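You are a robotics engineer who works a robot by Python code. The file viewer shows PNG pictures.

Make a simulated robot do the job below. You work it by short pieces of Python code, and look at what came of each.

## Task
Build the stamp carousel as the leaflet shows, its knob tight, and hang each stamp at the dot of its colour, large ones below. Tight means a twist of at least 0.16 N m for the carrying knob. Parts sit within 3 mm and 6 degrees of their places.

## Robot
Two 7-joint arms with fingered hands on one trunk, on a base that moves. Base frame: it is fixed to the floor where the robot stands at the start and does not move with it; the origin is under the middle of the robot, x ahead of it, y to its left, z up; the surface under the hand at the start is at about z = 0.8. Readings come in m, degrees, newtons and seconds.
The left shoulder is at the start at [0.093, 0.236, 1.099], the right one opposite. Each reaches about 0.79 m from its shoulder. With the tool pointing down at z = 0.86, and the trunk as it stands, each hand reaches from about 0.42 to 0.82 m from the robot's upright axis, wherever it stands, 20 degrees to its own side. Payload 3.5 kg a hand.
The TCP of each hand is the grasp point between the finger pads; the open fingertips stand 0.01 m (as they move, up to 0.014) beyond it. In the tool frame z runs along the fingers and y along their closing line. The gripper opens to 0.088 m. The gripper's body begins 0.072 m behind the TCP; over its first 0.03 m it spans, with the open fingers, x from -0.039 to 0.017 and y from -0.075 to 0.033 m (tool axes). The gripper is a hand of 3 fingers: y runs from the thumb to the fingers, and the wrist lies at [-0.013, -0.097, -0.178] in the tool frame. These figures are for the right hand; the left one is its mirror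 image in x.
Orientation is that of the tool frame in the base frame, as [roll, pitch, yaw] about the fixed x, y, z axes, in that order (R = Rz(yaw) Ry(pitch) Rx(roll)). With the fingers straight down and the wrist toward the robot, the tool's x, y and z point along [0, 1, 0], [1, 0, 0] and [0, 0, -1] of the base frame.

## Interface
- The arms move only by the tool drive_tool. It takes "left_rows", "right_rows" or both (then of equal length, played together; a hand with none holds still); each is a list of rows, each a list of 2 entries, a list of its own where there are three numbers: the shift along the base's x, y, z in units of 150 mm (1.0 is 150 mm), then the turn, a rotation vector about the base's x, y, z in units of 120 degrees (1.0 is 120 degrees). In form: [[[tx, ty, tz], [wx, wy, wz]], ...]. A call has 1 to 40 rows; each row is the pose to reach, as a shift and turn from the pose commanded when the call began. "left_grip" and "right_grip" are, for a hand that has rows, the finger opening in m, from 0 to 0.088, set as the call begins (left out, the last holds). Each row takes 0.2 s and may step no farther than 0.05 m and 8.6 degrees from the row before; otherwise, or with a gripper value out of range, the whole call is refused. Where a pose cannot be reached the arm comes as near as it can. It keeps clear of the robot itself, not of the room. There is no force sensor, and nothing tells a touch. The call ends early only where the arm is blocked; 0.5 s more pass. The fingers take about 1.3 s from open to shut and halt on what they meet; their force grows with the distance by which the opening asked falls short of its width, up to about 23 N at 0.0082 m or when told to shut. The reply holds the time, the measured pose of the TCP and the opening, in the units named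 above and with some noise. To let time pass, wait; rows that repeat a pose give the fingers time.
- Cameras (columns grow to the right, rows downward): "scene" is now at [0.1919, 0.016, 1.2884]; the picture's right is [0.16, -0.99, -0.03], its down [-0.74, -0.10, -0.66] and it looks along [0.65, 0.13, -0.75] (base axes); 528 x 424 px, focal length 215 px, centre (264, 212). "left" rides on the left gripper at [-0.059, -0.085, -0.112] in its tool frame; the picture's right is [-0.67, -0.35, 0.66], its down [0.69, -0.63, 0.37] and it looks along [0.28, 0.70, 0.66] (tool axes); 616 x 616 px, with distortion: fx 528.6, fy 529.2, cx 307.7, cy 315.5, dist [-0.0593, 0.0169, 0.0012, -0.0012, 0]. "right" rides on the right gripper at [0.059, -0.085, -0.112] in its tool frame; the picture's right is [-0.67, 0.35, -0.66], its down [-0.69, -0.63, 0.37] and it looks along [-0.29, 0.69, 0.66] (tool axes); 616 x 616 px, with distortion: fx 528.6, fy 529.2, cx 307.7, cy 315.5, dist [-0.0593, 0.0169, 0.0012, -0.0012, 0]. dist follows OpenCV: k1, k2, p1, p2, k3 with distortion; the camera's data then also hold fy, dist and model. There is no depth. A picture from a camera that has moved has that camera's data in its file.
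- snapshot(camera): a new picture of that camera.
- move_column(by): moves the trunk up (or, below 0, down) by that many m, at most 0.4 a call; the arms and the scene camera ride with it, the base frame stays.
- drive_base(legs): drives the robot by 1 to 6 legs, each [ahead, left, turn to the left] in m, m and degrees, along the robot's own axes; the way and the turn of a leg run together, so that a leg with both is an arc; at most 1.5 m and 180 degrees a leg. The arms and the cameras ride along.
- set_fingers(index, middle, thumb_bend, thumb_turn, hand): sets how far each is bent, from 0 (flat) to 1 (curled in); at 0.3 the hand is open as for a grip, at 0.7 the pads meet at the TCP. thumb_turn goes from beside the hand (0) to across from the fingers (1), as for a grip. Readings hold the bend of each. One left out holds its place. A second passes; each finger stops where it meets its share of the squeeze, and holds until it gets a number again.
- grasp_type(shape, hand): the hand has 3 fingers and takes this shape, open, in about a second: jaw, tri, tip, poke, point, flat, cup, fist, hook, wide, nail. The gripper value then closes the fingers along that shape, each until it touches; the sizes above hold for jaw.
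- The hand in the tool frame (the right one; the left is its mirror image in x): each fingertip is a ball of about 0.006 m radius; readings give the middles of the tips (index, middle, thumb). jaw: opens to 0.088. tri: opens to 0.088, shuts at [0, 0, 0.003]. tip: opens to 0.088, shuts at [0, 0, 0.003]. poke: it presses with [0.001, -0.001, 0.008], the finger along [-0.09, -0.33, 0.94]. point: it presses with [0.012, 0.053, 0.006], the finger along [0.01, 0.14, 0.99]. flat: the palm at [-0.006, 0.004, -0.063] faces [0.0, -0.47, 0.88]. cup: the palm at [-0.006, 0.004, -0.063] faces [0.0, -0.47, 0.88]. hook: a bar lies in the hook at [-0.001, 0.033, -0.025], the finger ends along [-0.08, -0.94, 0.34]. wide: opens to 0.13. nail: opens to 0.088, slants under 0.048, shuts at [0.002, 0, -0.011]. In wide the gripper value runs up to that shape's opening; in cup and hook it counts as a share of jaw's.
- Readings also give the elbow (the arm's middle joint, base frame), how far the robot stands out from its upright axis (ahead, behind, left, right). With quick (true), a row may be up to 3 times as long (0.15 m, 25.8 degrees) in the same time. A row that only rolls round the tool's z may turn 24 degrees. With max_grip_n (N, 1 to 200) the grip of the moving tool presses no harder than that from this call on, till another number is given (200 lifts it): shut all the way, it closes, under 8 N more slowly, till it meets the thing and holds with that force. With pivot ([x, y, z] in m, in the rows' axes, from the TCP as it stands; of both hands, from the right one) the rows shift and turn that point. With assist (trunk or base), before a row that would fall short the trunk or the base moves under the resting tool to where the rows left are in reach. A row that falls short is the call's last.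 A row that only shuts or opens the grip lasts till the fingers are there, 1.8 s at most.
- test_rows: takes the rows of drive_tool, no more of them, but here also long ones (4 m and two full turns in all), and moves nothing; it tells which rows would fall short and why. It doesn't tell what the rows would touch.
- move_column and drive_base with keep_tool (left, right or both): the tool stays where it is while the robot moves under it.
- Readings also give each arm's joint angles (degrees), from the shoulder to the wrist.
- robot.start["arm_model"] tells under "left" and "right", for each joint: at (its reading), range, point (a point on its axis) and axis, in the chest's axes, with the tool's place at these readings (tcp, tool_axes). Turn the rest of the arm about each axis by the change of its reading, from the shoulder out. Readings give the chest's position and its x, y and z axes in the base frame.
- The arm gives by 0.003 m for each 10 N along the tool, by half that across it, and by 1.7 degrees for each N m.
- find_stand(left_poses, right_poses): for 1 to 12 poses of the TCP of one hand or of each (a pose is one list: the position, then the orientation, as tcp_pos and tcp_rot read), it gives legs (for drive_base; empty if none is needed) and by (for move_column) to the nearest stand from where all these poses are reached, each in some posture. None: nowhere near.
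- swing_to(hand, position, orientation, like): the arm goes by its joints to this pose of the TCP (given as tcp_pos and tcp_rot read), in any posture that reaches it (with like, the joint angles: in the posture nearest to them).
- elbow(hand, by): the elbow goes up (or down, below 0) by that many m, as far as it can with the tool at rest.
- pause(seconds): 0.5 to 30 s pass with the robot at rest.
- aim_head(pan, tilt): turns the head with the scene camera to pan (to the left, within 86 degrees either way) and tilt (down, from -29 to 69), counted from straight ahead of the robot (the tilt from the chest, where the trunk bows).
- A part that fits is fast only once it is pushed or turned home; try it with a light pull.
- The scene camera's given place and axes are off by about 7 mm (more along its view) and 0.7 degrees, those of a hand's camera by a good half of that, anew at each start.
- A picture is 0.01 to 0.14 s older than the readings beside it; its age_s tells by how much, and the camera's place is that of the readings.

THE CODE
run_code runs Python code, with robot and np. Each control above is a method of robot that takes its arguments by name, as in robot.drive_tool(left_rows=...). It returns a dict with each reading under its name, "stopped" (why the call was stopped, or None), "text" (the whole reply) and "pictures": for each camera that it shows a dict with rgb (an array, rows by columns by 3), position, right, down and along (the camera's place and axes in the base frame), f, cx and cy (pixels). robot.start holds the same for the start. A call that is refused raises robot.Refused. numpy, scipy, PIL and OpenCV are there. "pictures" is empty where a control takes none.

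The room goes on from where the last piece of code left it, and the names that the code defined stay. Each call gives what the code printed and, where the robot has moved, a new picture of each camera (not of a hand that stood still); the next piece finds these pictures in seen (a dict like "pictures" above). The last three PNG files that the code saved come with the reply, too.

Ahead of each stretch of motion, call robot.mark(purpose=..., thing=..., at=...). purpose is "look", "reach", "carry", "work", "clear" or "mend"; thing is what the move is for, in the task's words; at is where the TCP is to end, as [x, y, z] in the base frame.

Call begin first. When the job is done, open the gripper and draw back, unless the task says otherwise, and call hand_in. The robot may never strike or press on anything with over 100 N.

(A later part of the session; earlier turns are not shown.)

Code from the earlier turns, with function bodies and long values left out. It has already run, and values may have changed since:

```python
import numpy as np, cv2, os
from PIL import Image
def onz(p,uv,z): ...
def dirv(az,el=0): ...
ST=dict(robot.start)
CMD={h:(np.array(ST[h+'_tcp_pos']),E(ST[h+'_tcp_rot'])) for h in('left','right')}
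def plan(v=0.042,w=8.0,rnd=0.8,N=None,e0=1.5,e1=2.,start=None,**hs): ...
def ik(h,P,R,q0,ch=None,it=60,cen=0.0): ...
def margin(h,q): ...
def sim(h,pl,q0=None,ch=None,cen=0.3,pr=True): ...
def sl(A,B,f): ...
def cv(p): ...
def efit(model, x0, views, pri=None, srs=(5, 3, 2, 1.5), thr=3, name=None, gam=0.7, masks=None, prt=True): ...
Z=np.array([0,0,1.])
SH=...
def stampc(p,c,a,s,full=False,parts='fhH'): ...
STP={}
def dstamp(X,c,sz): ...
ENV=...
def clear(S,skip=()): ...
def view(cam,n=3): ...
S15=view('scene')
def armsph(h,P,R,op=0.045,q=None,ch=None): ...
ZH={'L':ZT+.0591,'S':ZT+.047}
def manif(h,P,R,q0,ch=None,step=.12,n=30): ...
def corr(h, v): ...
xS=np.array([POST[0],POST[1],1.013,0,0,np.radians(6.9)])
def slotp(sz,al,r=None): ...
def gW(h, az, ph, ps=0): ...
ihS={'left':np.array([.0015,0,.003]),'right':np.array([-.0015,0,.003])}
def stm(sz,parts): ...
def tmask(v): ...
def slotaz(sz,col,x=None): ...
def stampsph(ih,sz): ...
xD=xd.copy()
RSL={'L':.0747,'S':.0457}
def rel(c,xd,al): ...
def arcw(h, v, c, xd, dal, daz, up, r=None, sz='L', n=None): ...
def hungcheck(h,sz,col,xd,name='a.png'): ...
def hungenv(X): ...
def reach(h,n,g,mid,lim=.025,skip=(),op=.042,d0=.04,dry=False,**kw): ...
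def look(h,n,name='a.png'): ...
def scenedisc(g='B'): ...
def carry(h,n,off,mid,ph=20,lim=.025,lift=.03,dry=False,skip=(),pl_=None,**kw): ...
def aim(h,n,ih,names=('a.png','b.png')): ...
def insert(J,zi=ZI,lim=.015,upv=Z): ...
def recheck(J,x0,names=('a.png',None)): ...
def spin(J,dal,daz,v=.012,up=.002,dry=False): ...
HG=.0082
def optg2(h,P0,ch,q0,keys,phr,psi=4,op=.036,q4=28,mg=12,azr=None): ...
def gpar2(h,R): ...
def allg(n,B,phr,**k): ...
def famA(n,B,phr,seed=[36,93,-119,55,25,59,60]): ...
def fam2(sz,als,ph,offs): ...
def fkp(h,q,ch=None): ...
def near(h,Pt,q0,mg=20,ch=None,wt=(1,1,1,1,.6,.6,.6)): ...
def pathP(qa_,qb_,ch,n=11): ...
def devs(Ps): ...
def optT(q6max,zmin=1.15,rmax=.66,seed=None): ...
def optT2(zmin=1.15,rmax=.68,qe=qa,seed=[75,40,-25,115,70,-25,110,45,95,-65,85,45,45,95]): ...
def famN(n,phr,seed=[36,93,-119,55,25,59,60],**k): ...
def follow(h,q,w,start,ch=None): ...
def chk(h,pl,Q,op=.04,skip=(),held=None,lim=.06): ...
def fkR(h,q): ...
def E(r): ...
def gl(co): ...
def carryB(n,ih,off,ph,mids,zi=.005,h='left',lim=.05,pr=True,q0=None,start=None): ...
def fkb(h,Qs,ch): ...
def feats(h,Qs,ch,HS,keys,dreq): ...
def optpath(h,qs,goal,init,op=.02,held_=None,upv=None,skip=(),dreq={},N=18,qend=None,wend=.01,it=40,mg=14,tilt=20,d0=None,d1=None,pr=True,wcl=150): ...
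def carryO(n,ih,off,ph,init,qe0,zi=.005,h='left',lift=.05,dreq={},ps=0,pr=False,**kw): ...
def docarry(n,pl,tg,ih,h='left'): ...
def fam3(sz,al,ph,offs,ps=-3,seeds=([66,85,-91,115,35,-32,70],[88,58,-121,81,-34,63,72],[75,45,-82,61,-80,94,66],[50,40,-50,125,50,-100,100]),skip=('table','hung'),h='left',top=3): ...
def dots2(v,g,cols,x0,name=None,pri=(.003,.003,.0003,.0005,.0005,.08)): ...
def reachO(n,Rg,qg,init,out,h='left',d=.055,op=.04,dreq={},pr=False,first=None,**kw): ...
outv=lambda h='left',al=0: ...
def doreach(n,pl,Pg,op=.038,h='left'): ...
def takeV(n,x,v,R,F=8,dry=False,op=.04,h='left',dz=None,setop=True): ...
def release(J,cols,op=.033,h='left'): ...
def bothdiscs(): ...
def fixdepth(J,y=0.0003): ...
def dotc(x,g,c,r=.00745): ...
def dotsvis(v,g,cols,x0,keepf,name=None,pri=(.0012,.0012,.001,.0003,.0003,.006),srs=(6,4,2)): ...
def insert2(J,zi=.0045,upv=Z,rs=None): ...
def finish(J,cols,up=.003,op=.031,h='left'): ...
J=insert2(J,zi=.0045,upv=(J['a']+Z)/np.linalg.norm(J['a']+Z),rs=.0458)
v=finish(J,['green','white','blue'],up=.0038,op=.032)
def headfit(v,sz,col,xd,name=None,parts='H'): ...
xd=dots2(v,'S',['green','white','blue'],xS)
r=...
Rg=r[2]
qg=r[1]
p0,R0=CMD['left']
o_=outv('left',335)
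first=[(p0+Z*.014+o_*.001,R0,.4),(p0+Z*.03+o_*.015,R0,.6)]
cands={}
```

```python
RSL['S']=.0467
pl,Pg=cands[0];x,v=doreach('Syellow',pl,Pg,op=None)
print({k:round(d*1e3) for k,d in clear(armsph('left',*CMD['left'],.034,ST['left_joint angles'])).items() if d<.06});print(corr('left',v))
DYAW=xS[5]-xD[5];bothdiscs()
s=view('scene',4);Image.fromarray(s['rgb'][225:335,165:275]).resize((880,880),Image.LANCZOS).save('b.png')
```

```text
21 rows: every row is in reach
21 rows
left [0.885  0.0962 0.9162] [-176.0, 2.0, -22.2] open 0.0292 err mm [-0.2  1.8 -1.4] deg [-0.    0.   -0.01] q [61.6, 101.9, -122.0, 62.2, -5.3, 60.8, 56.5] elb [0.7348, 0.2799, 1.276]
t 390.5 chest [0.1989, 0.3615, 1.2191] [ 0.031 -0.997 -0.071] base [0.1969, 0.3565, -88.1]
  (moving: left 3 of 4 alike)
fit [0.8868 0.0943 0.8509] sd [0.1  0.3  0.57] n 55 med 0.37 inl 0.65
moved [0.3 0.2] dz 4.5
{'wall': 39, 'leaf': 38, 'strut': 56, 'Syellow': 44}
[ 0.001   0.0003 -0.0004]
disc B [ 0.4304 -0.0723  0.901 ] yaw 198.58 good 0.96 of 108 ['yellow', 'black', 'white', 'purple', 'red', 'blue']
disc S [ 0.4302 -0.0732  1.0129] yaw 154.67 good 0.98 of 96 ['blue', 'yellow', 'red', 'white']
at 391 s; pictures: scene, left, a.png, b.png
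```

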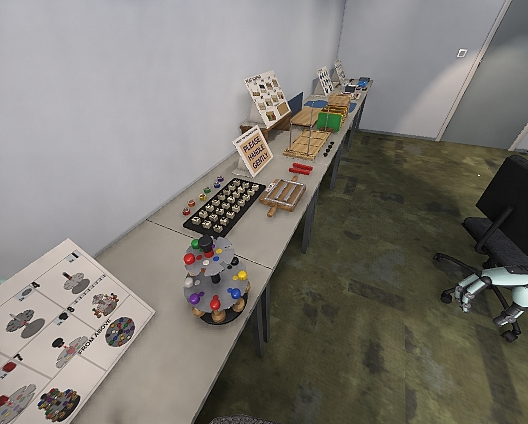

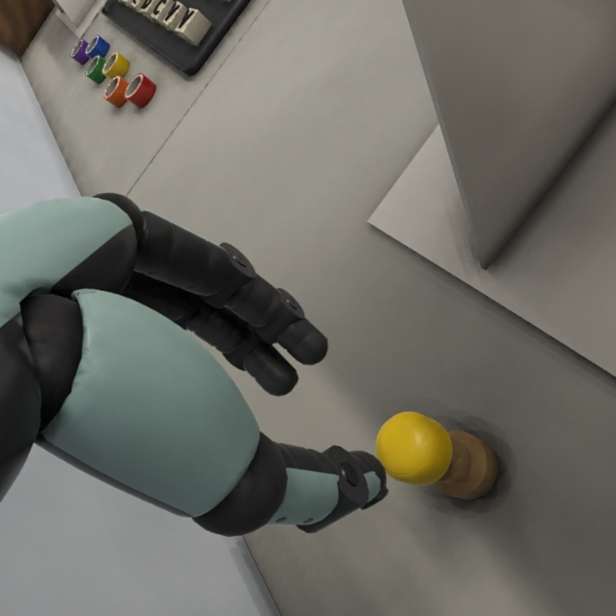

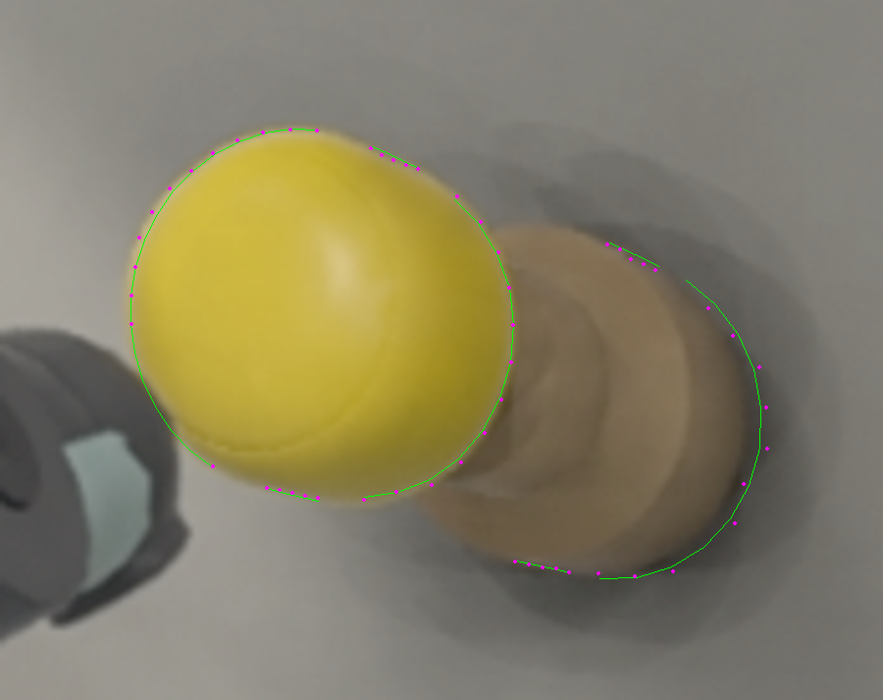

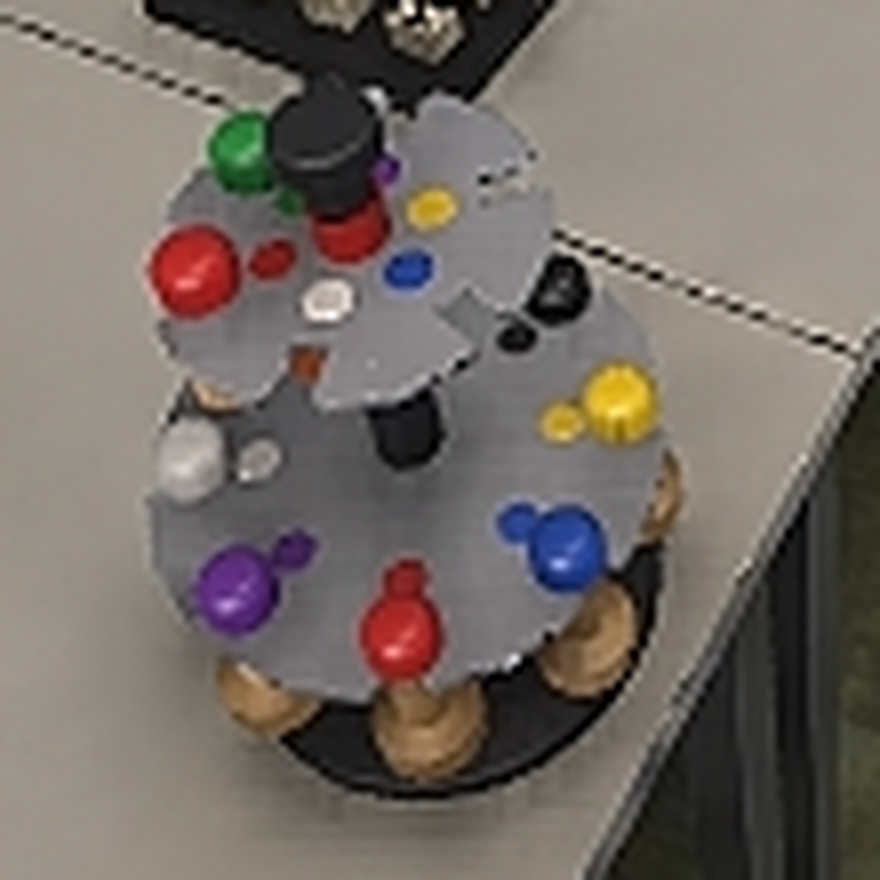

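```python
def headxy(v,n,x0,dz):
    return efit(lambda x,k,p_:stm(n[0],'H')([x[0],x[1],ZH[n[0]]+dz],k,p_),x0[:2],[cv(v)],pri=[.004,.004],srs=(8,5,3,2),masks=[tmask(v)],prt=False)
x2=headxy(v,'Syellow',x,.002);print(x2)
c,a,ih=takeV('Syellow',np.r_[x2,0],v,Rg,dz=.001,op=.037)
cands={}
for k_,(off,init,qe0) in enumerate(((-88,[[72,105,-124,62,-8,64,55],[90,100,-118,60,-35,75,55],[102,75,-114,65,-55,90,45]],[107,48,-116,76,-61,100,31]),)):
    print('---',k_);cands[k_]=carryO('Syellow',ih,off,0,init,qe0,zi=.0045,dreq={'leaf':.06,'discS':.025,'knob':.035,'wall':.03},pr=True,tilt=16,mg=20)
```

```text
[0.8871 0.0932]
5 rows, margin [111.  47.  26.  51. 160. 102. 116.] end [  47.   92. -115.   53.    4.   62.   50.] {'wall': (38, 2), 'leaf': (33, 4), 'strut': (37, 4)}
5 rows: every row is in reach
5 rows
left [0.8879 0.0936 0.8586] [-176.0, 2.1, -22.3] open 0.0341 err mm [ 1.2 -0.2  0.4] deg [ 0.04  0.09 -0.11] q [50.0, 92.1, -119.8, 53.6, 6.7, 62.1, 48.5] elb [0.7353, 0.2561, 1.2283]
t 391.8 chest [0.199, 0.3613, 1.2191] [ 0.031 -0.997 -0.071] base [0.1969, 0.3565, -88.1]
t 392.9 opening 0.0176 [[-0.0051, 0.0147, 0.0043], [0.0082, 0.015, 0.0039], [0.0, -0.0163, 0.0025]] None
held: head bottom [0.886  0.0956 0.852 ] tilt [-0.6  0.2] in tool [ 0.2 -2.5  8.4] axis [-2.5 -3.8]
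--- 0
cost 4.47 null 0.00 logman -8.9 len 0.75 t 1s
[  59.   99. -122.   60.   -3.   61.   55.] [0.887 0.094 0.908] [-112.    2.   -4.]
[  63.   95. -121.   54.  -14.   66.   46.] [0.888 0.067 0.906] [-129.   -3.   -8.]
[  72.   88. -122.   49.  -26.   69.   47.] [ 0.872 -0.004  0.93 ] [-140.   -7.  -12.]
[  80.   78. -124.   40.  -35.   77.   46.] [ 0.84  -0.08   0.963] [-149.   -8.  -14.]
[  88.   72. -126.   38.  -42.   85.   43.] [ 0.782 -0.132  0.999] [-162.   -7.  -15.]
[  94.   66. -126.   42.  -46.   90.   39.] [ 0.701 -0.167  1.018] [-176.   -5.  -14.]
[  99.   59. -125.   47.  -48.   92.   37.] [ 0.608 -0.189  1.028] [170.  -4. -12.]
[ 103.   52. -123.   52.  -49.   94.   35.] [ 0.512 -0.195  1.033] [156.  -3. -10.]
[ 106.   45. -121.   58.  -51.   95.   33.] [ 0.423 -0.177  1.037] [142.  -1.  -8.]
[ 110.   41. -120.   69.  -52.   98.   31.] [ 0.355 -0.122  1.042] [127.   3.  -4.]
24 rows, margin [ 61.  49.  22.  37. 111.  67. 119.] end [ 108.   43. -119.   71.  -53.   95.   32.] {'wall': (29, 4), 'discS': (11, 23)}
err 0.0001 tilt 15.0
  with centring: 24 rows, margin [ 69.  49.  28.  37.  95.  62. 119.] end [ 100.   46. -103.   72.  -69.  101.   37.] {'discS': (11, 23)}
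  slide: 6 rows, margin [ 61.  66.  26.  65. 111.  69. 140.] end [ 109.   49. -121.   79.  -53.   92.   32.] {'knob': (25, 5), 'discS': (2, 5)}
at 393 s; pictures: scene, left, a.png
```

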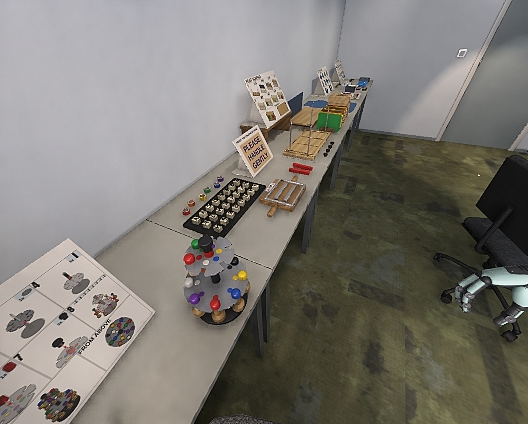

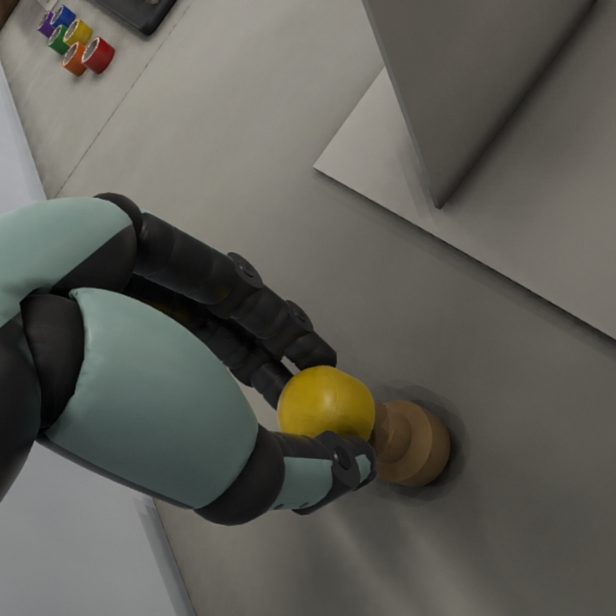

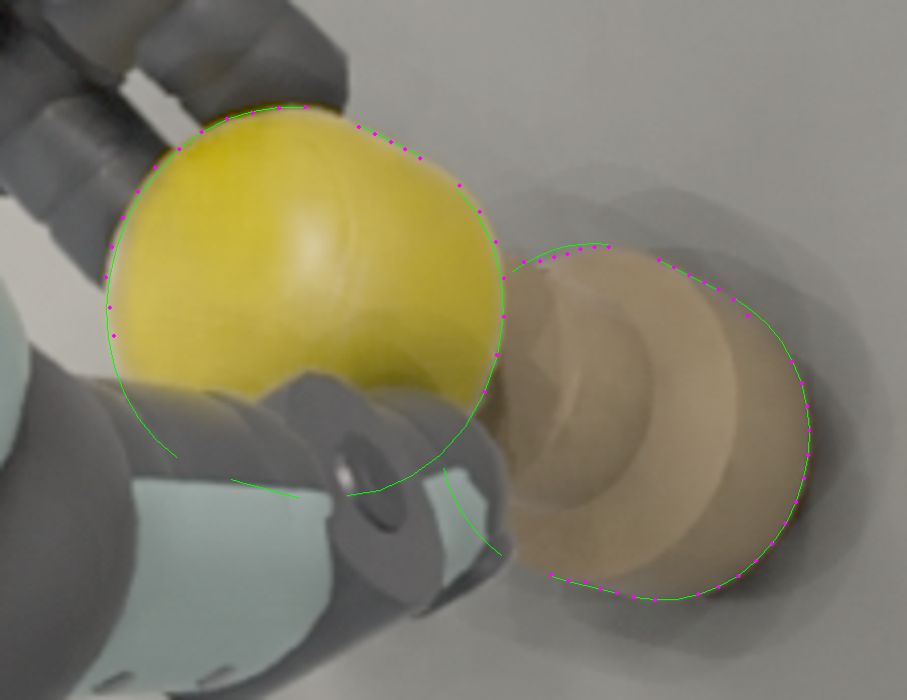

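```python
pl,tg=cands[0];J=docarry('Syellow',pl,tg,ih);print(ST['left_fingertips'])
```

```text
24 rows: every row is in reach
24 rows
left [ 0.3635 -0.1166  1.025 ] [-176.0, 2.6, -143.0] open 0.0161 err mm [-0.3 -0.4 -0.7] deg [-0.11 -0.19  0.24] q [105.3, 43.9, -115.4, 72.6, -56.4, 94.2, 34.4] elb [0.5292, 0.0368, 1.3274]
t 398.9 chest [0.1964, 0.363, 1.2276] [ 0.031 -0.997 -0.065] base [0.1969, 0.3565, -88.1]
held: head bottom [ 0.3616 -0.1177  1.0179] tilt [0.2 1.7] in tool [ 1.2 -1.9  8.1] axis [-3.6 -2.8]
disc S [ 0.4289 -0.0727  1.0145] yaw 154.30 good 0.91 of 47 ['blue', 'yellow', 'purple']
al 214.3 radial 81.0 tang -0.7 up 3.4
[[-0.0051, 0.0147, 0.0043], [0.0089, 0.0147, 0.0036], [-0.0006, -0.0158, 0.003]]
at 399 s; pictures: scene, left, a.png, b.png
```

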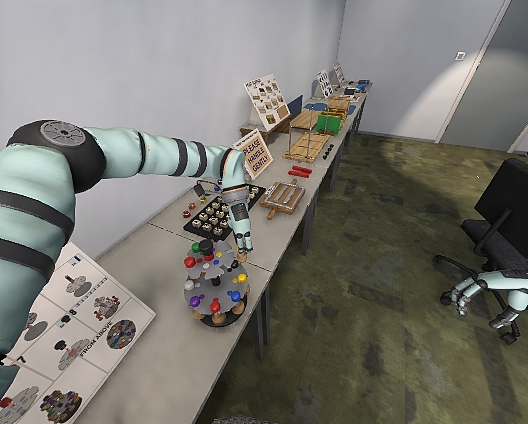

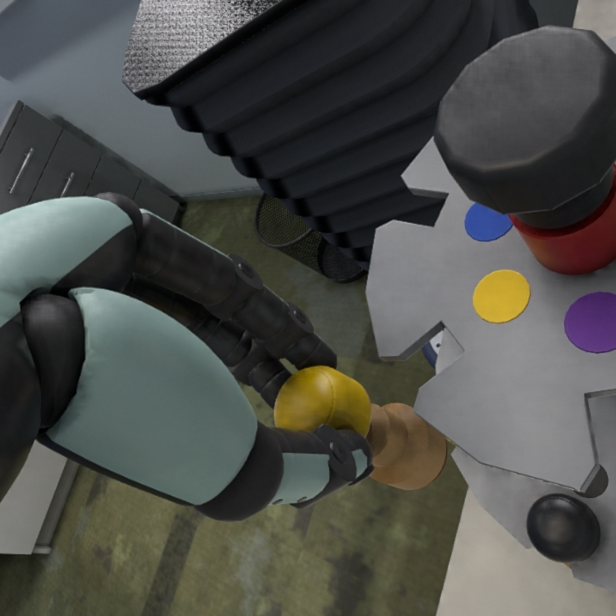

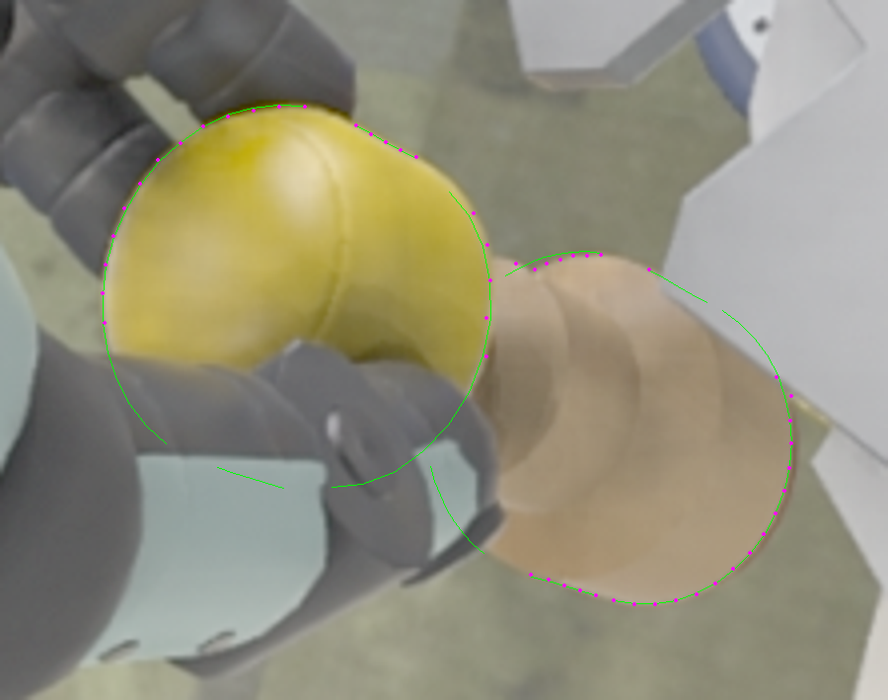

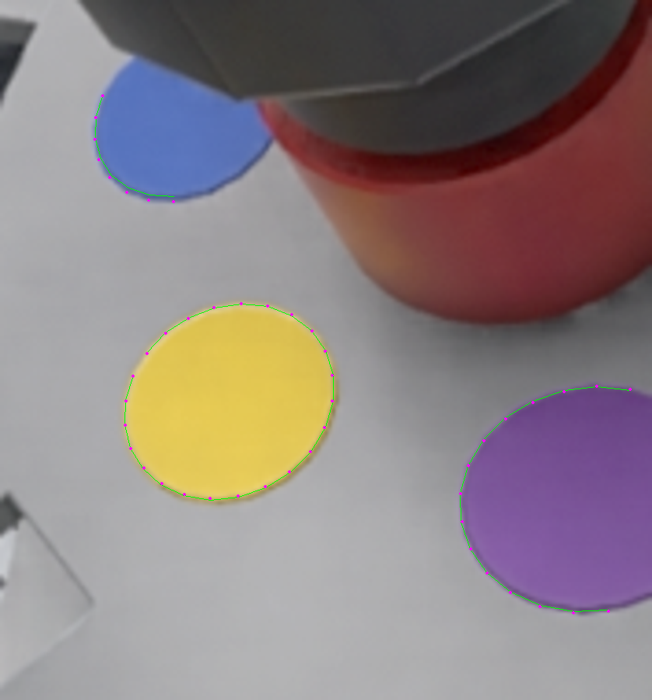

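```python
fixdepth(J,-.001)
J=insert2(J,zi=.004,upv=Z,rs=.0470)
```

```text
al 214.3 radial 81.6 tang -1.5 up 2.1
left 6 rows ikerr 0.0001 margin [ 69.  68.  38.  68.  87.  58. 135.] end [ 93.  52. -96.  76. -77. 106.  37.] {'discS': (4, 4)}
6 rows: every row is in reach
6 rows
left [ 0.3941 -0.0979  1.0273] [-177.2, 3.9, -143.5] open 0.0161 err mm [ 0.9  0.3 -0.4] deg [-0.04 -0.36 -0.2 ] q [105.8, 49.0, -116.8, 77.3, -57.7, 95.4, 32.6] elb [0.555, 0.0477, 1.3327]
t 400.6 chest [0.1963, 0.363, 1.2276] [ 0.031 -0.997 -0.065] base [0.1969, 0.3565, -88.1]
by the earlier in-hand pose: al 214.3 radial 44.8 tang 1.5 up 3.9
held: head bottom [ 0.3947 -0.1     1.0209] tilt [-0.1 -0.3] in tool [ 0.7 -2.9  7.1] axis [-3.5 -2.9]
at 401 s; pictures: scene, left, a.png
```

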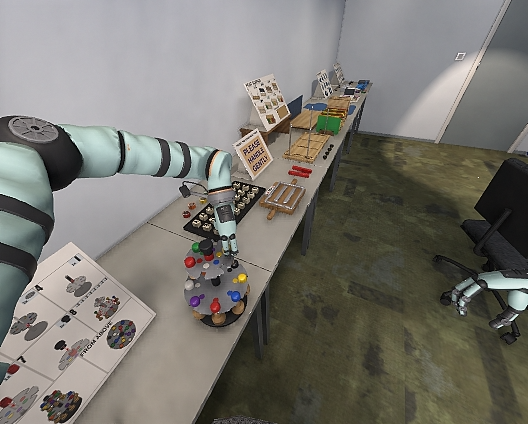

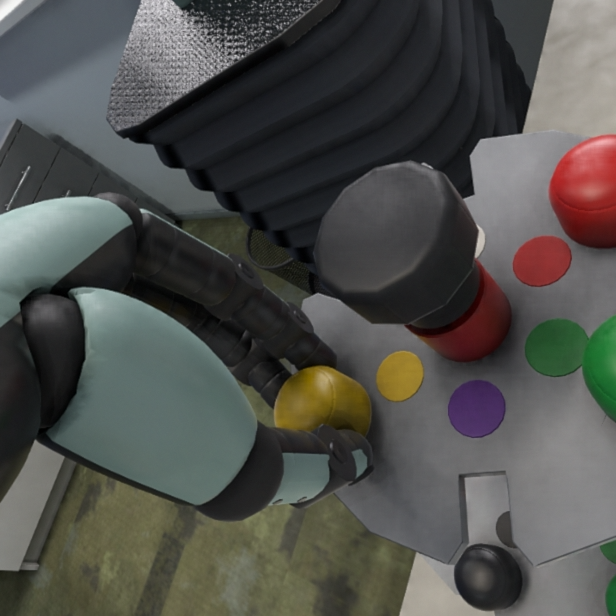

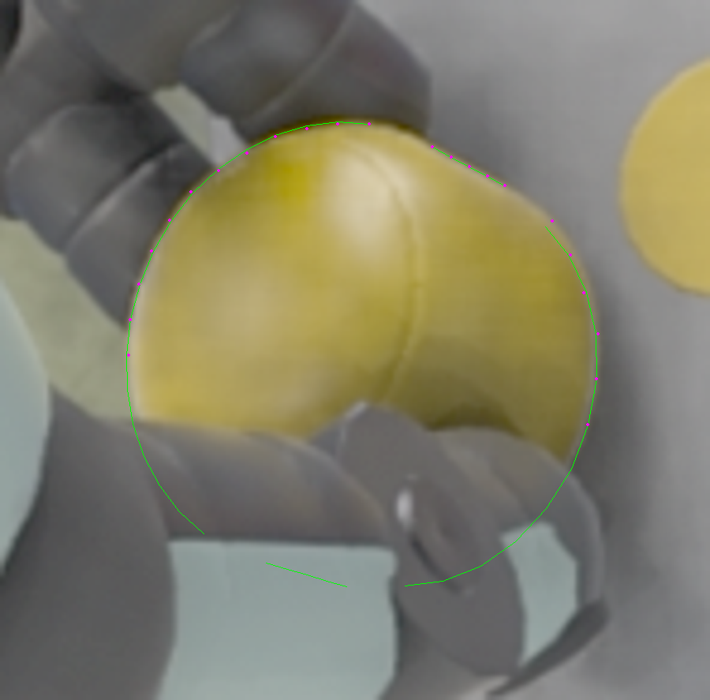

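```python
v=finish(J,['yellow','purple','red'],up=.0032,op=.032)
xd=dots2(v,'S',['yellow','purple','red'],xS);headfit(v,'S','yellow',xd)
s=view('scene',3);s['e']=S15['e']
al=slotaz('S','purple');print(al)
for az in(-140,-160,-175,-190):
  for ph,ps in((0,0),(0,10),(8,10)):
    R_=gW('left',az,ph,ps);P_=np.array([*STP['Spurple'][:2],ZH['S']+HG])-R_.apply(ihS['left']);o=[]
    for q_ in manif('left',P_,R_,[85,35,-90,40,-60,80,70],None,.3,5):
        d=clear(armsph('left',P_,R_,.038,q_),('table','Spurple'));k=min(d,key=d.get);o.append((min(d[k]*1e3,40)+min(margin('left',q_).min(),q_[3]-15,25),q_.round(0),k,round(d[k]*1e3)))
    print(az,ph,ps,max(o,key=lambda a:a[0])[1:] if o else None)
```

```text
fit [ 0.4304 -0.0721  1.0131  0.      0.0001  2.6904] sd [0.07 0.08 0.16 0.3  0.31 1.61] n 72 med 0.25 inl 0.92
al 214.1 radial 46.2 tang 1.3 up 5.3
t 402.7 opening 0.033 [[-0.0058, 0.0218, 0.0026], [0.01, 0.0222, 0.0032], [-0.0005, -0.0234, 0.0021]] None
fit [ 0.43   -0.0712  1.0149  0.0001  0.0001  2.6896] sd [0.07 0.08 0.16 0.51 0.53 1.58] n 72 med 0.24 inl 0.88
al 214.1 radial 45.9 tang 2.4 up 3.2
fit [ 0.43   -0.0712  1.0149  0.0001  0.0001  2.6896] sd [0.07 0.08 0.16 0.51 0.53 1.58] n 72 med 0.24 inl 0.88
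S yellow al 214.1 radial 46.9 tang 0.4 up 0.0
274.1041523892882
-140 0 0 (array([  78.,   53., -116.,   55.,  -16.,   39.,   84.]), 'hung', 57)
-140 0 10 (array([  74.,   55., -116.,   55.,    4.,   41.,   63.]), 'hung', 59)
-140 8 10 (array([  71.,   50., -111.,   41.,   -8.,   58.,   69.]), 'tray', 72)
-160 0 0 (array([ 67.,  46., -87.,  33., -54.,  71.,  67.]), 'discB', 60)
-160 0 10 (array([ 63.,  42., -81.,  22., -49.,  81.,  53.]), 'discB', 62)
-160 8 10 None
-175 0 0 None
-175 0 10 None
-175 8 10 None
-190 0 0 None
-190 0 10 None
-190 8 10 None
at 403 s; pictures: scene, left, b.png, a.png
```

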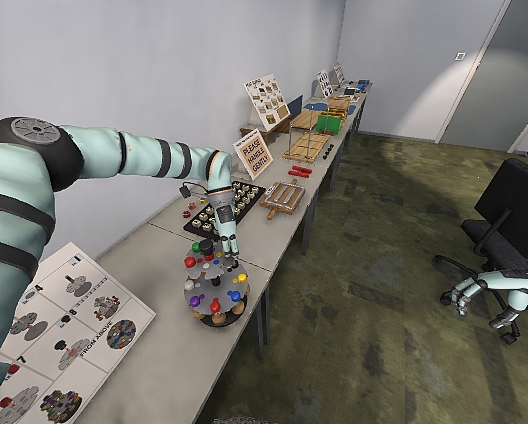

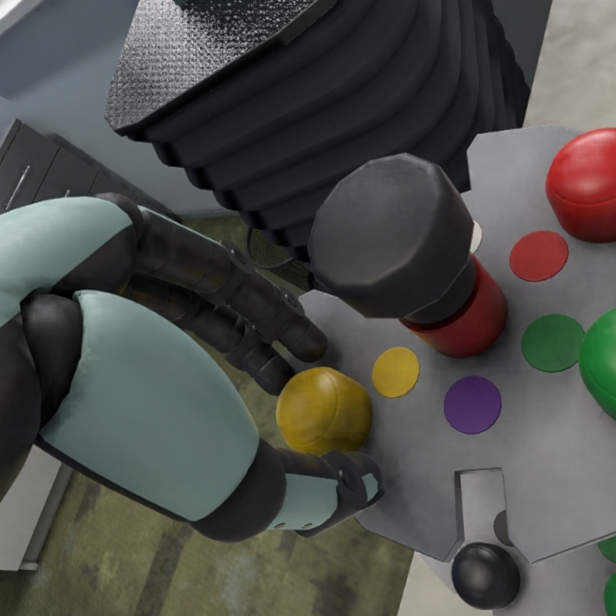

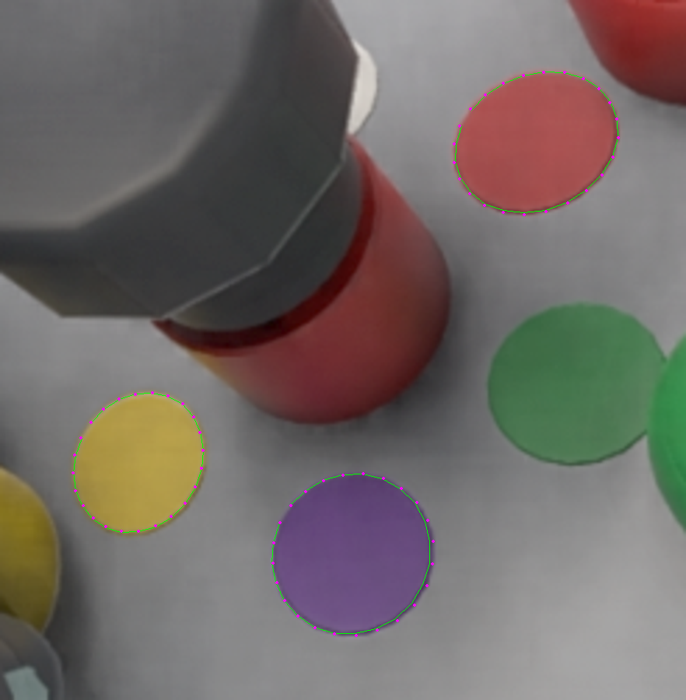

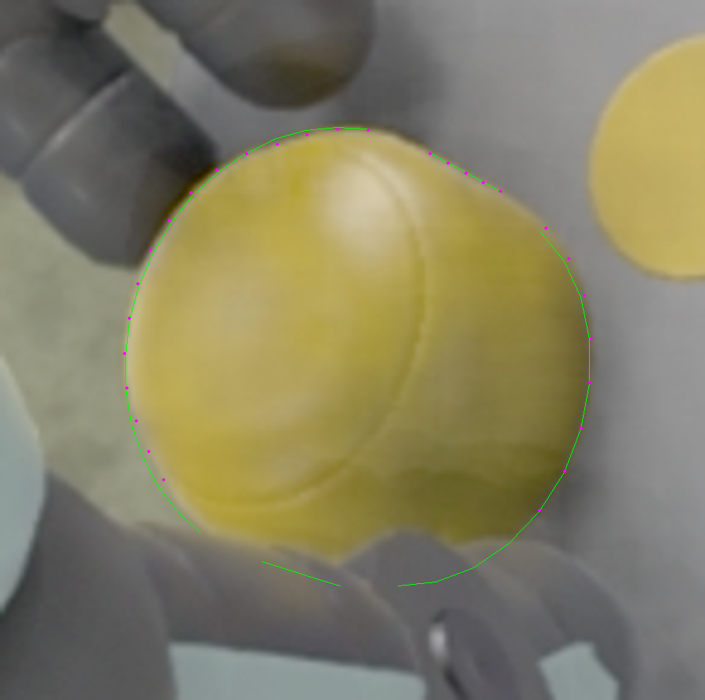

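```python
def nb(h,col,off,ph,ps,op,zi=.003):
    al=slotaz('S',col);R_=gW(h,al+off,ph,ps);P_=slotp('S',al)+Z*(HG+zi)-R_.apply(ihS[h]);S=armsph(h,P_,R_,op);o=[]
    for d_ in(-60,60): o.append(round((dstamp(S[:,:3],slotp('S',al+d_)-[0,0,SH['S'][6]],'S')-S[:,3]).min()*1e3,1))
    return o,round((ENV['knob'](S[:,:3])-S[:,3]).min()*1e3)
for ph in(0,8):
    print(ph,[(off,nb('left','purple',off,ph,0,.030)) for off in(-90,-85,-80,-75)])
Rg=gW('left',-146,3,0);Pg=np.array([*STP['Spurple'][:2],ZH['S']+HG])-Rg.apply(ihS['left']);qg=ik('left',Pg,Rg,[78,50,-112,48,-25,50,80])[0];print(qg.round(0))
p0,R0=CMD['left'];o_=outv('left',214);first=[(p0+Z*.014+o_*.001,R0,.4),(p0+Z*.028+o_*.015,R0,.6)]
pl,Pg=reachO('Spurple',Rg,qg,[[102,50,-116,65,-52,90,45],[92,55,-116,58,-42,70,70]],o_,first=first,pr=True,op=.036,d=.055,mg=20,N=12)
```

```text
0 [(-90, ([np.float64(4.8), np.float64(9.5)], 22)), (-85, ([np.float64(5.9), np.float64(8.2)], 23)), (-80, ([np.float64(7.3), np.float64(7.2)], 21)), (-75, ([np.float64(8.8), np.float64(6.4)], 18))]
8 [(-90, ([np.float64(6.2), np.float64(10.1)], 23)), (-85, ([np.float64(7.4), np.float64(8.9)], 25)), (-80, ([np.float64(8.9), np.float64(7.9)], 24)), (-75, ([np.float64(10.4), np.float64(7.1)], 22))]
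[  74.   50. -111.   44.  -24.   54.   78.]
cost 0.79 null 0.01 logman -8.3 len 0.29 t 0s
[ 108.   47. -116.   73.  -58.  101.   31.] [ 0.381 -0.107  1.054] [127.   4.  -3.]
[ 107.   49. -114.   70.  -52.   97.   41.] [ 0.378 -0.127  1.073] [140.   1.  -1.]
[ 103.   52. -114.   66.  -47.   90.   49.] [ 0.407 -0.155  1.06 ] [156.   0.  -0.]
[  98.   55. -114.   62.  -42.   82.   57.] [ 0.447 -0.181  1.033] [171.  -0.   1.]
[  93.   57. -114.   58.  -37.   73.   65.] [ 0.489 -0.198  0.996] [-174.    0.    1.]
[  87.   58. -113.   55.  -32.   63.   74.] [ 0.525 -0.208  0.956] [-159.    1.    0.]
[  82.   56. -113.   54.  -27.   53.   84.] [ 0.537 -0.211  0.913] [-146.    3.    0.]
15 rows, margin [ 62.  71.  30.  52. 106.  65.  88.] end [  82.   56. -113.   54.  -27.   53.   84.] {'knob': (27, 0), 'collar': (32, 0), 'discS': (7, 0), 'hung': (4, 0)}
err 0.0001 want [  82.   56. -114.   54.  -26.   52.   83.]
  with centring: 15 rows, margin [ 64.  71.  31.  52. 105.  64.  83.] end [  77.   58. -103.   54.  -38.   54.   89.] {'discS': (7, 0), 'hung': (4, 0)}
  down: 4 rows, margin [ 89.  73.  34.  42. 137. 110.  89.] end [  74.   50. -110.   44.  -25.   54.   78.] {}
at 403 s; pictures: none, as the robot has not moved
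```

```python
x,v=doreach('Spurple',pl,Pg,op=None);print(corr('left',v))
DYAW=xS[5]-xD[5];bothdiscs()
```

```text
15 rows: every row is in reach
15 rows
left [ 0.5376 -0.2122  0.9116] [-179.7, 2.9, -56.2] open 0.0332 err mm [ 0.4 -0.8 -1. ] deg [ 0.08 -0.3  -0.22] q [81.4, 56.7, -112.6, 55.2, -27.9, 51.6, 84.7] elb [0.6206, 0.0752, 1.2356]
t 406.7 chest [0.1977, 0.3636, 1.2315] [ 0.031 -0.998 -0.062] base [0.1969, 0.3565, -88.1]
fit [ 0.5367 -0.213   0.8479] sd [0.16 0.29 0.57] n 56 med 0.37 inl 0.66
moved [-1.2 -0.6] dz 1.5
[0.0015 0.0017 0.0006]
disc B [ 0.4303 -0.0724  0.901 ] yaw 198.39 good 0.98 of 112 ['yellow', 'black', 'white', 'purple', 'red', 'blue']
disc S [ 0.43   -0.0732  1.0129] yaw 154.35 good 0.96 of 96 ['blue', 'yellow', 'red', 'white']
at 407 s; pictures: scene, left, a.png
```

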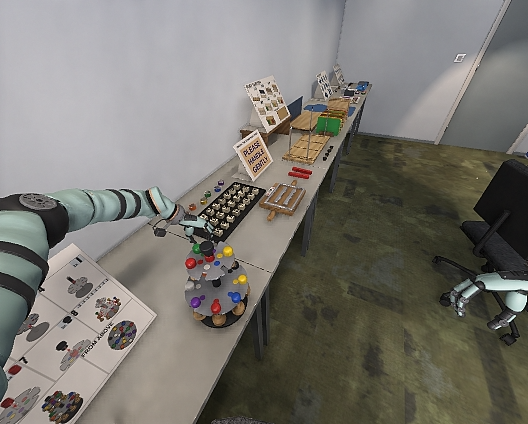

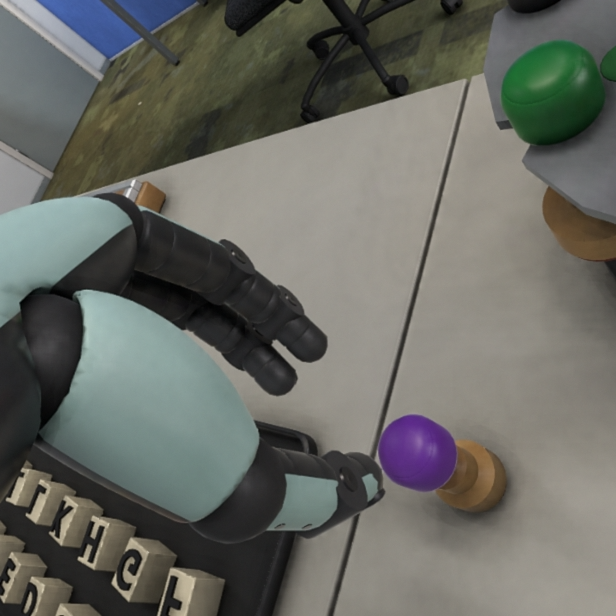

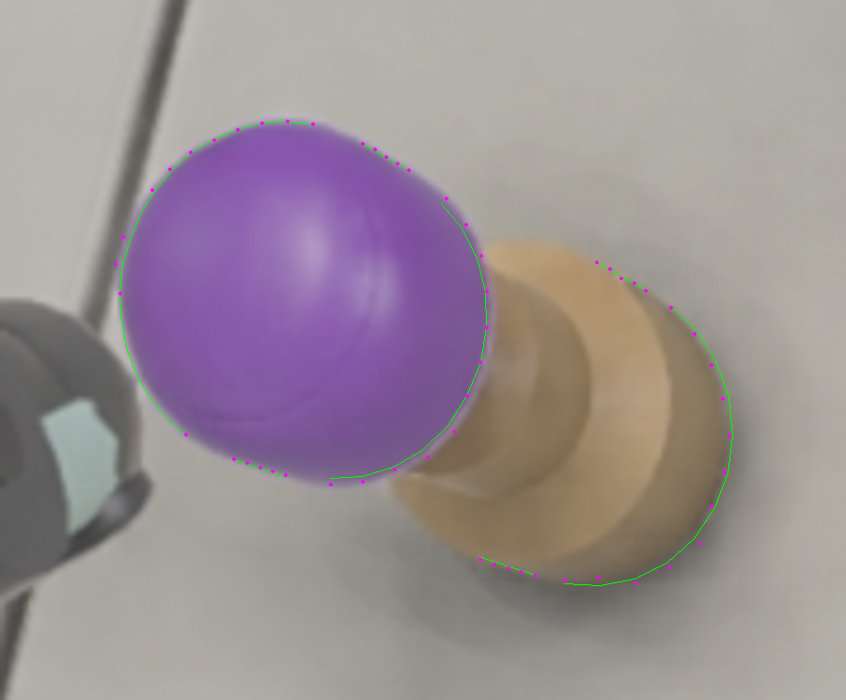

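```python
c,a,ih=takeV('Spurple',x+Rg.apply([-.0007,0,0]),v,Rg,dz=.0003,op=.036,setop=False)
pl,tg=carryO('Spurple',ih,-80,3,[[92,60,-114,68,-35,58,88]],[105,67,-115,89,-45,55,98],zi=.0045,dreq={'discS':.025,'knob':.035,'hung':.03},pr=True,tilt=12,mg=20,N=10)
```

```text
5 rows, margin [ 90.  73.  36.  42. 135. 110.  88.] end [  72.   50. -107.   44.  -29.   54.   80.] {}
5 rows: every row is in reach
5 rows
left [ 0.5374 -0.2091  0.8571] [-179.7, 3.0, -56.2] open 0.0332 err mm [ 0.3  0.5 -1.5] deg [ 0.17 -0.25 -0.22] q [73.8, 50.9, -109.5, 46.4, -26.3, 52.2, 79.4] elb [0.6051, 0.0676, 1.1909]
t 408.0 chest [0.1976, 0.3635, 1.2315] [ 0.031 -0.998 -0.062] base [0.1969, 0.3565, -88.1]
t 409.1 opening 0.0198 [[-0.0045, 0.0163, 0.0027], [0.0102, 0.0151, 0.0034], [0.0003, -0.0166, 0.0027]] None
held: head bottom [ 0.5378 -0.2113  0.8501] tilt [1.3 1.9] in tool [ 1.9 -1.5  8.7] axis [-3.9 -2.4]
cost 1.26 null 0.00 logman -8.3 len 0.18 t 0s
[  80.   56. -112.   54.  -28.   52.   84.] [ 0.537 -0.209  0.909] [-146.    3.    0.]
[  85.   58. -114.   58.  -30.   54.   85.] [ 0.531 -0.207  0.936] [-149.    3.   -1.]
[  90.   60. -115.   64.  -33.   55.   86.] [ 0.511 -0.198  0.963] [-153.    3.   -1.]
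[  94.   61. -117.   69.  -35.   56.   88.] [ 0.487 -0.188  0.989] [-157.    4.   -2.]
[  99.   61. -117.   74.  -37.   57.   90.] [ 0.462 -0.176  1.016] [-162.    4.   -2.]
[ 104.   62. -118.   79.  -38.   58.   92.] [ 0.436 -0.162  1.042] [-166.    4.   -2.]
9 rows, margin [ 67.  74.  28.  45. 126. 107.  80.] end [ 103.   63. -119.   82.  -38.   55.   92.] {'discS': (11, 8), 'hung': (34, 4)}
err 0.0002 tilt 3.0
  with centring: 9 rows, margin [ 70.  74.  33.  45. 120. 106.  76.] end [ 100.   64. -113.   83.  -44.   56.   96.] {'discS': (11, 8)}
  slide: 6 rows, margin [ 64.  79.  26.  51. 125. 110.  75.] end [ 106.   68. -121.   93.  -39.   49.   97.] {'knob': (23, 5), 'collar': (28, 5), 'discS': (2, 5), 'hung': (6, 5)}
at 409 s; pictures: scene, left, a.png
```

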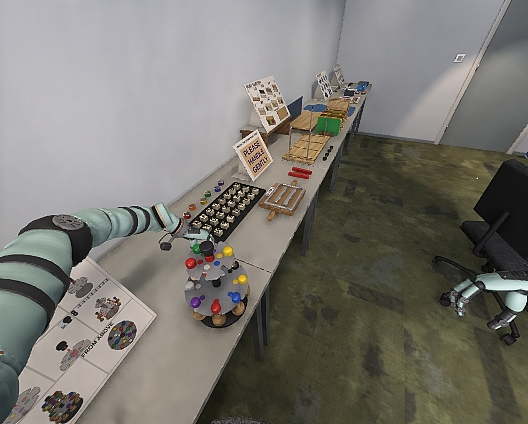

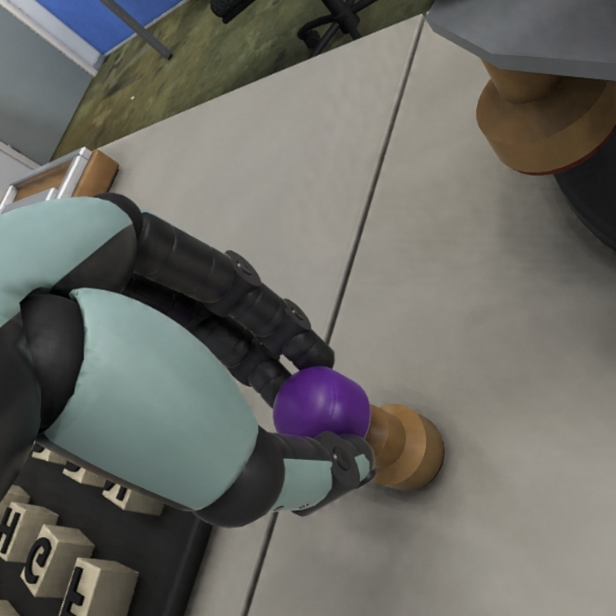

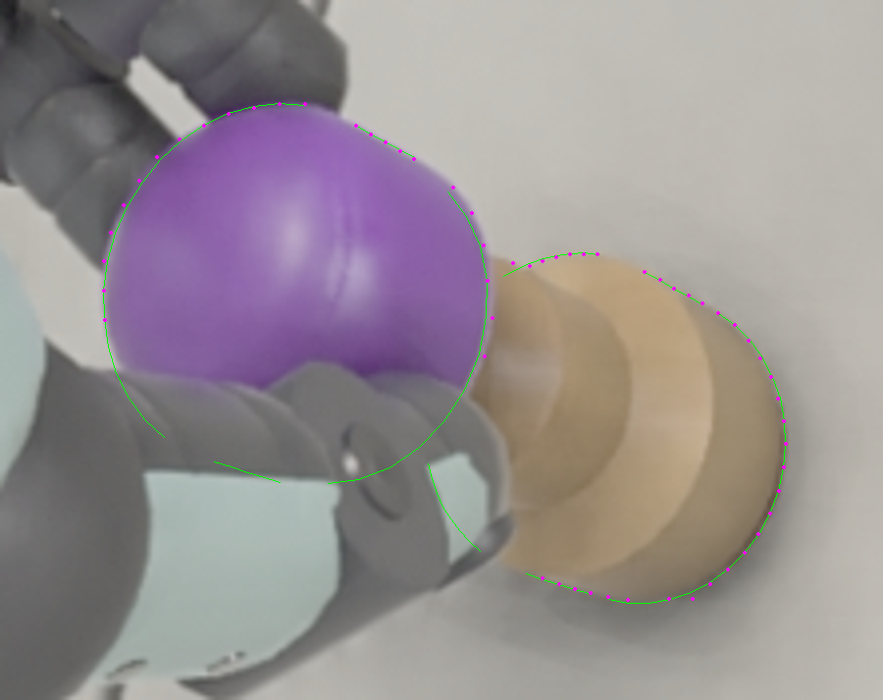

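```python
p0,R0=CMD['left'];al=slotaz('S','purple')
pl=plan(left=[(p0+Z*.045,R0,.7),(np.array([.492,-.198,.985]),sl(R0,tg[1],.6)),(tg[0]+dirv(al)*.022+dirv(al+90)*.008,tg[1]),(*tg,.5)],rnd=.6);Q,Er=sim('left',pl,cen=0,pr=False);chk('left',pl,Q,op=.02,skip=('Spurple','table'),held=stampsph(ih,'S'),lim=.045)
J=docarry('Spurple',pl,tg,ih)
```

```text
9 rows, margin [ 67.  74.  28.  44. 126. 105.  80.] end [ 103.   63. -119.   82.  -38.   55.   92.] {'discB': (43, 4), 'discS': (11, 8), 'hung': (36, 5)}
9 rows: every row is in reach
9 rows
left [ 0.4371 -0.1516  1.0266] [-177.4, 3.9, -75.7] open 0.0194 err mm [1.6 0.4 0.4] deg [ 0.08 -0.22 -0.21] q [106.8, 63.4, -121.7, 84.0, -35.9, 54.6, 91.9] elb [0.6169, 0.09, 1.3371]
t 411.4 chest [0.1971, 0.3612, 1.2226] [ 0.031 -0.997 -0.068] base [0.1969, 0.3565, -88.1]
  (moving: left 1 of 3 alike)
held: head bottom [ 0.4359 -0.1541  1.0189] tilt [-0.1 -3.1] in tool [ 1.9 -1.4  8.6] axis [-0.9 -1.6]
disc S [ 0.4299 -0.0732  1.0148] yaw 154.62 good 0.85 of 27 ['purple', 'green']
al 274.6 radial 81.1 tang -0.5 up 4.0
at 411 s; pictures: scene, left, a.png, b.png
```

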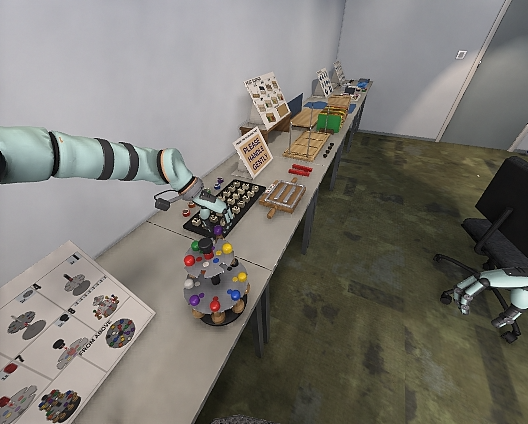

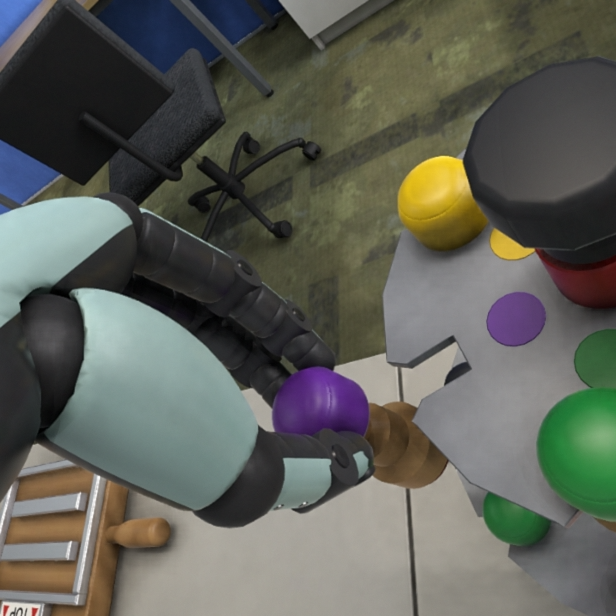

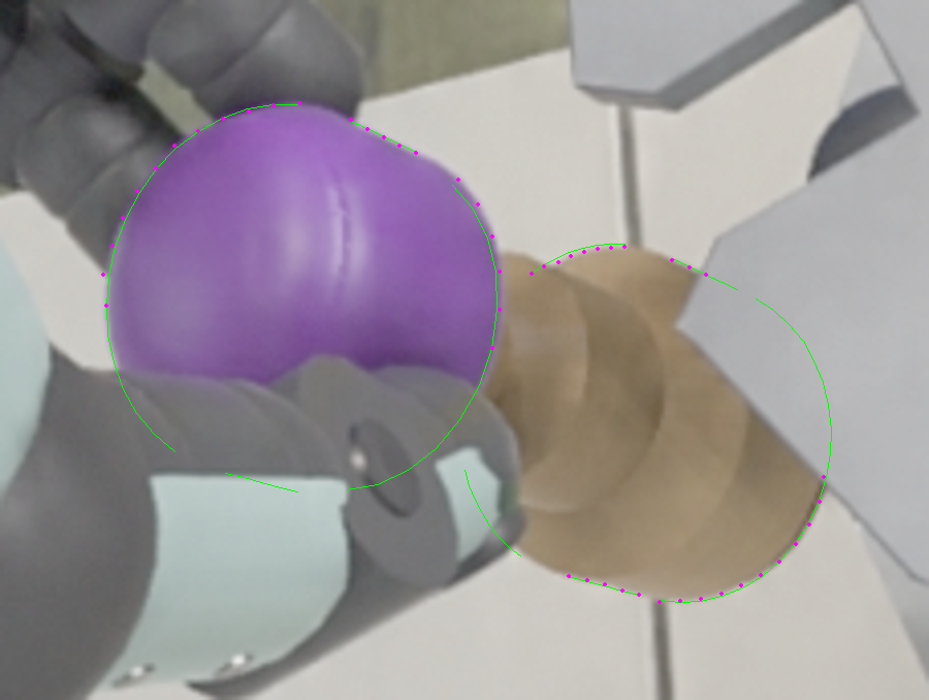

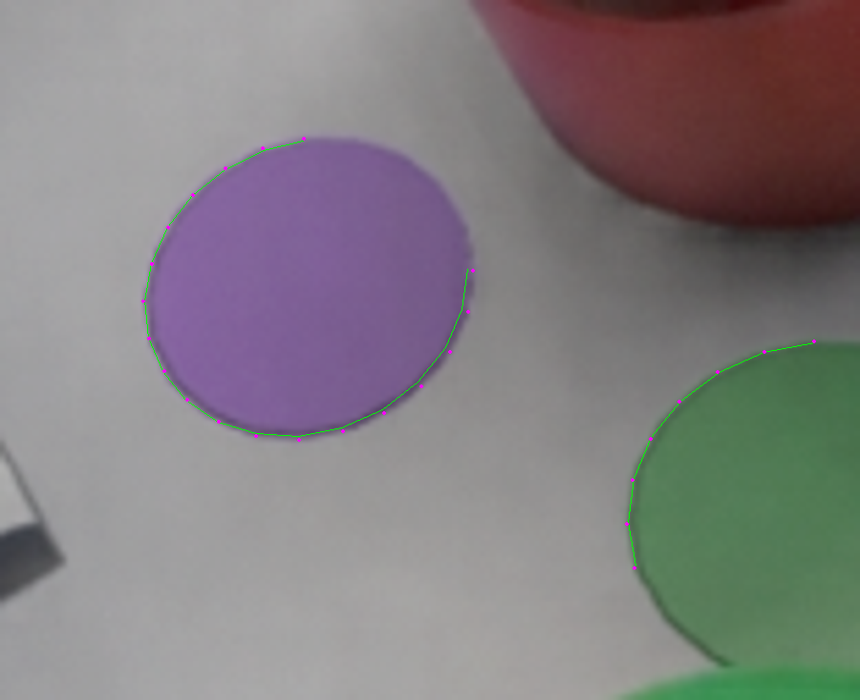

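```python
J=insert2(J,zi=.0037,upv=(J['a']*2+Z)/np.linalg.norm(J['a']*2+Z),rs=.0472)
```

```text
left 6 rows ikerr 0.0002 margin [ 68.  74.  33.  49. 101. 107.  63.] end [ 90.  73. -95.  95. -63.  57. 109.] {'knob': (20, 5), 'discS': (3, 4), 'hung': (9, 5)}
6 rows: every row is in reach
6 rows
left [ 0.4337 -0.1185  1.0271] [-178.0, 3.2, -75.7] open 0.0197 err mm [ 0.4 -0.5  1.2] deg [ 0.28  0.16 -0.17] q [109.6, 68.9, -123.7, 95.1, -37.2, 47.8, 96.3] elb [0.6342, 0.1115, 1.351]
t 412.9 chest [0.197, 0.3614, 1.2226] [ 0.031 -0.997 -0.068] base [0.1969, 0.3565, -88.1]
  (moving: left 1 of 4 alike)
by the earlier in-hand pose: al 274.6 radial 47.6 tang -0.1 up 3.1
held: head bottom [ 0.4352 -0.1193  1.0203] tilt [ 0.3 -2.4] in tool [ 0.9 -3.4  6.4] axis [-0.8 -1.8]
at 413 s; pictures: scene, left, a.png
```

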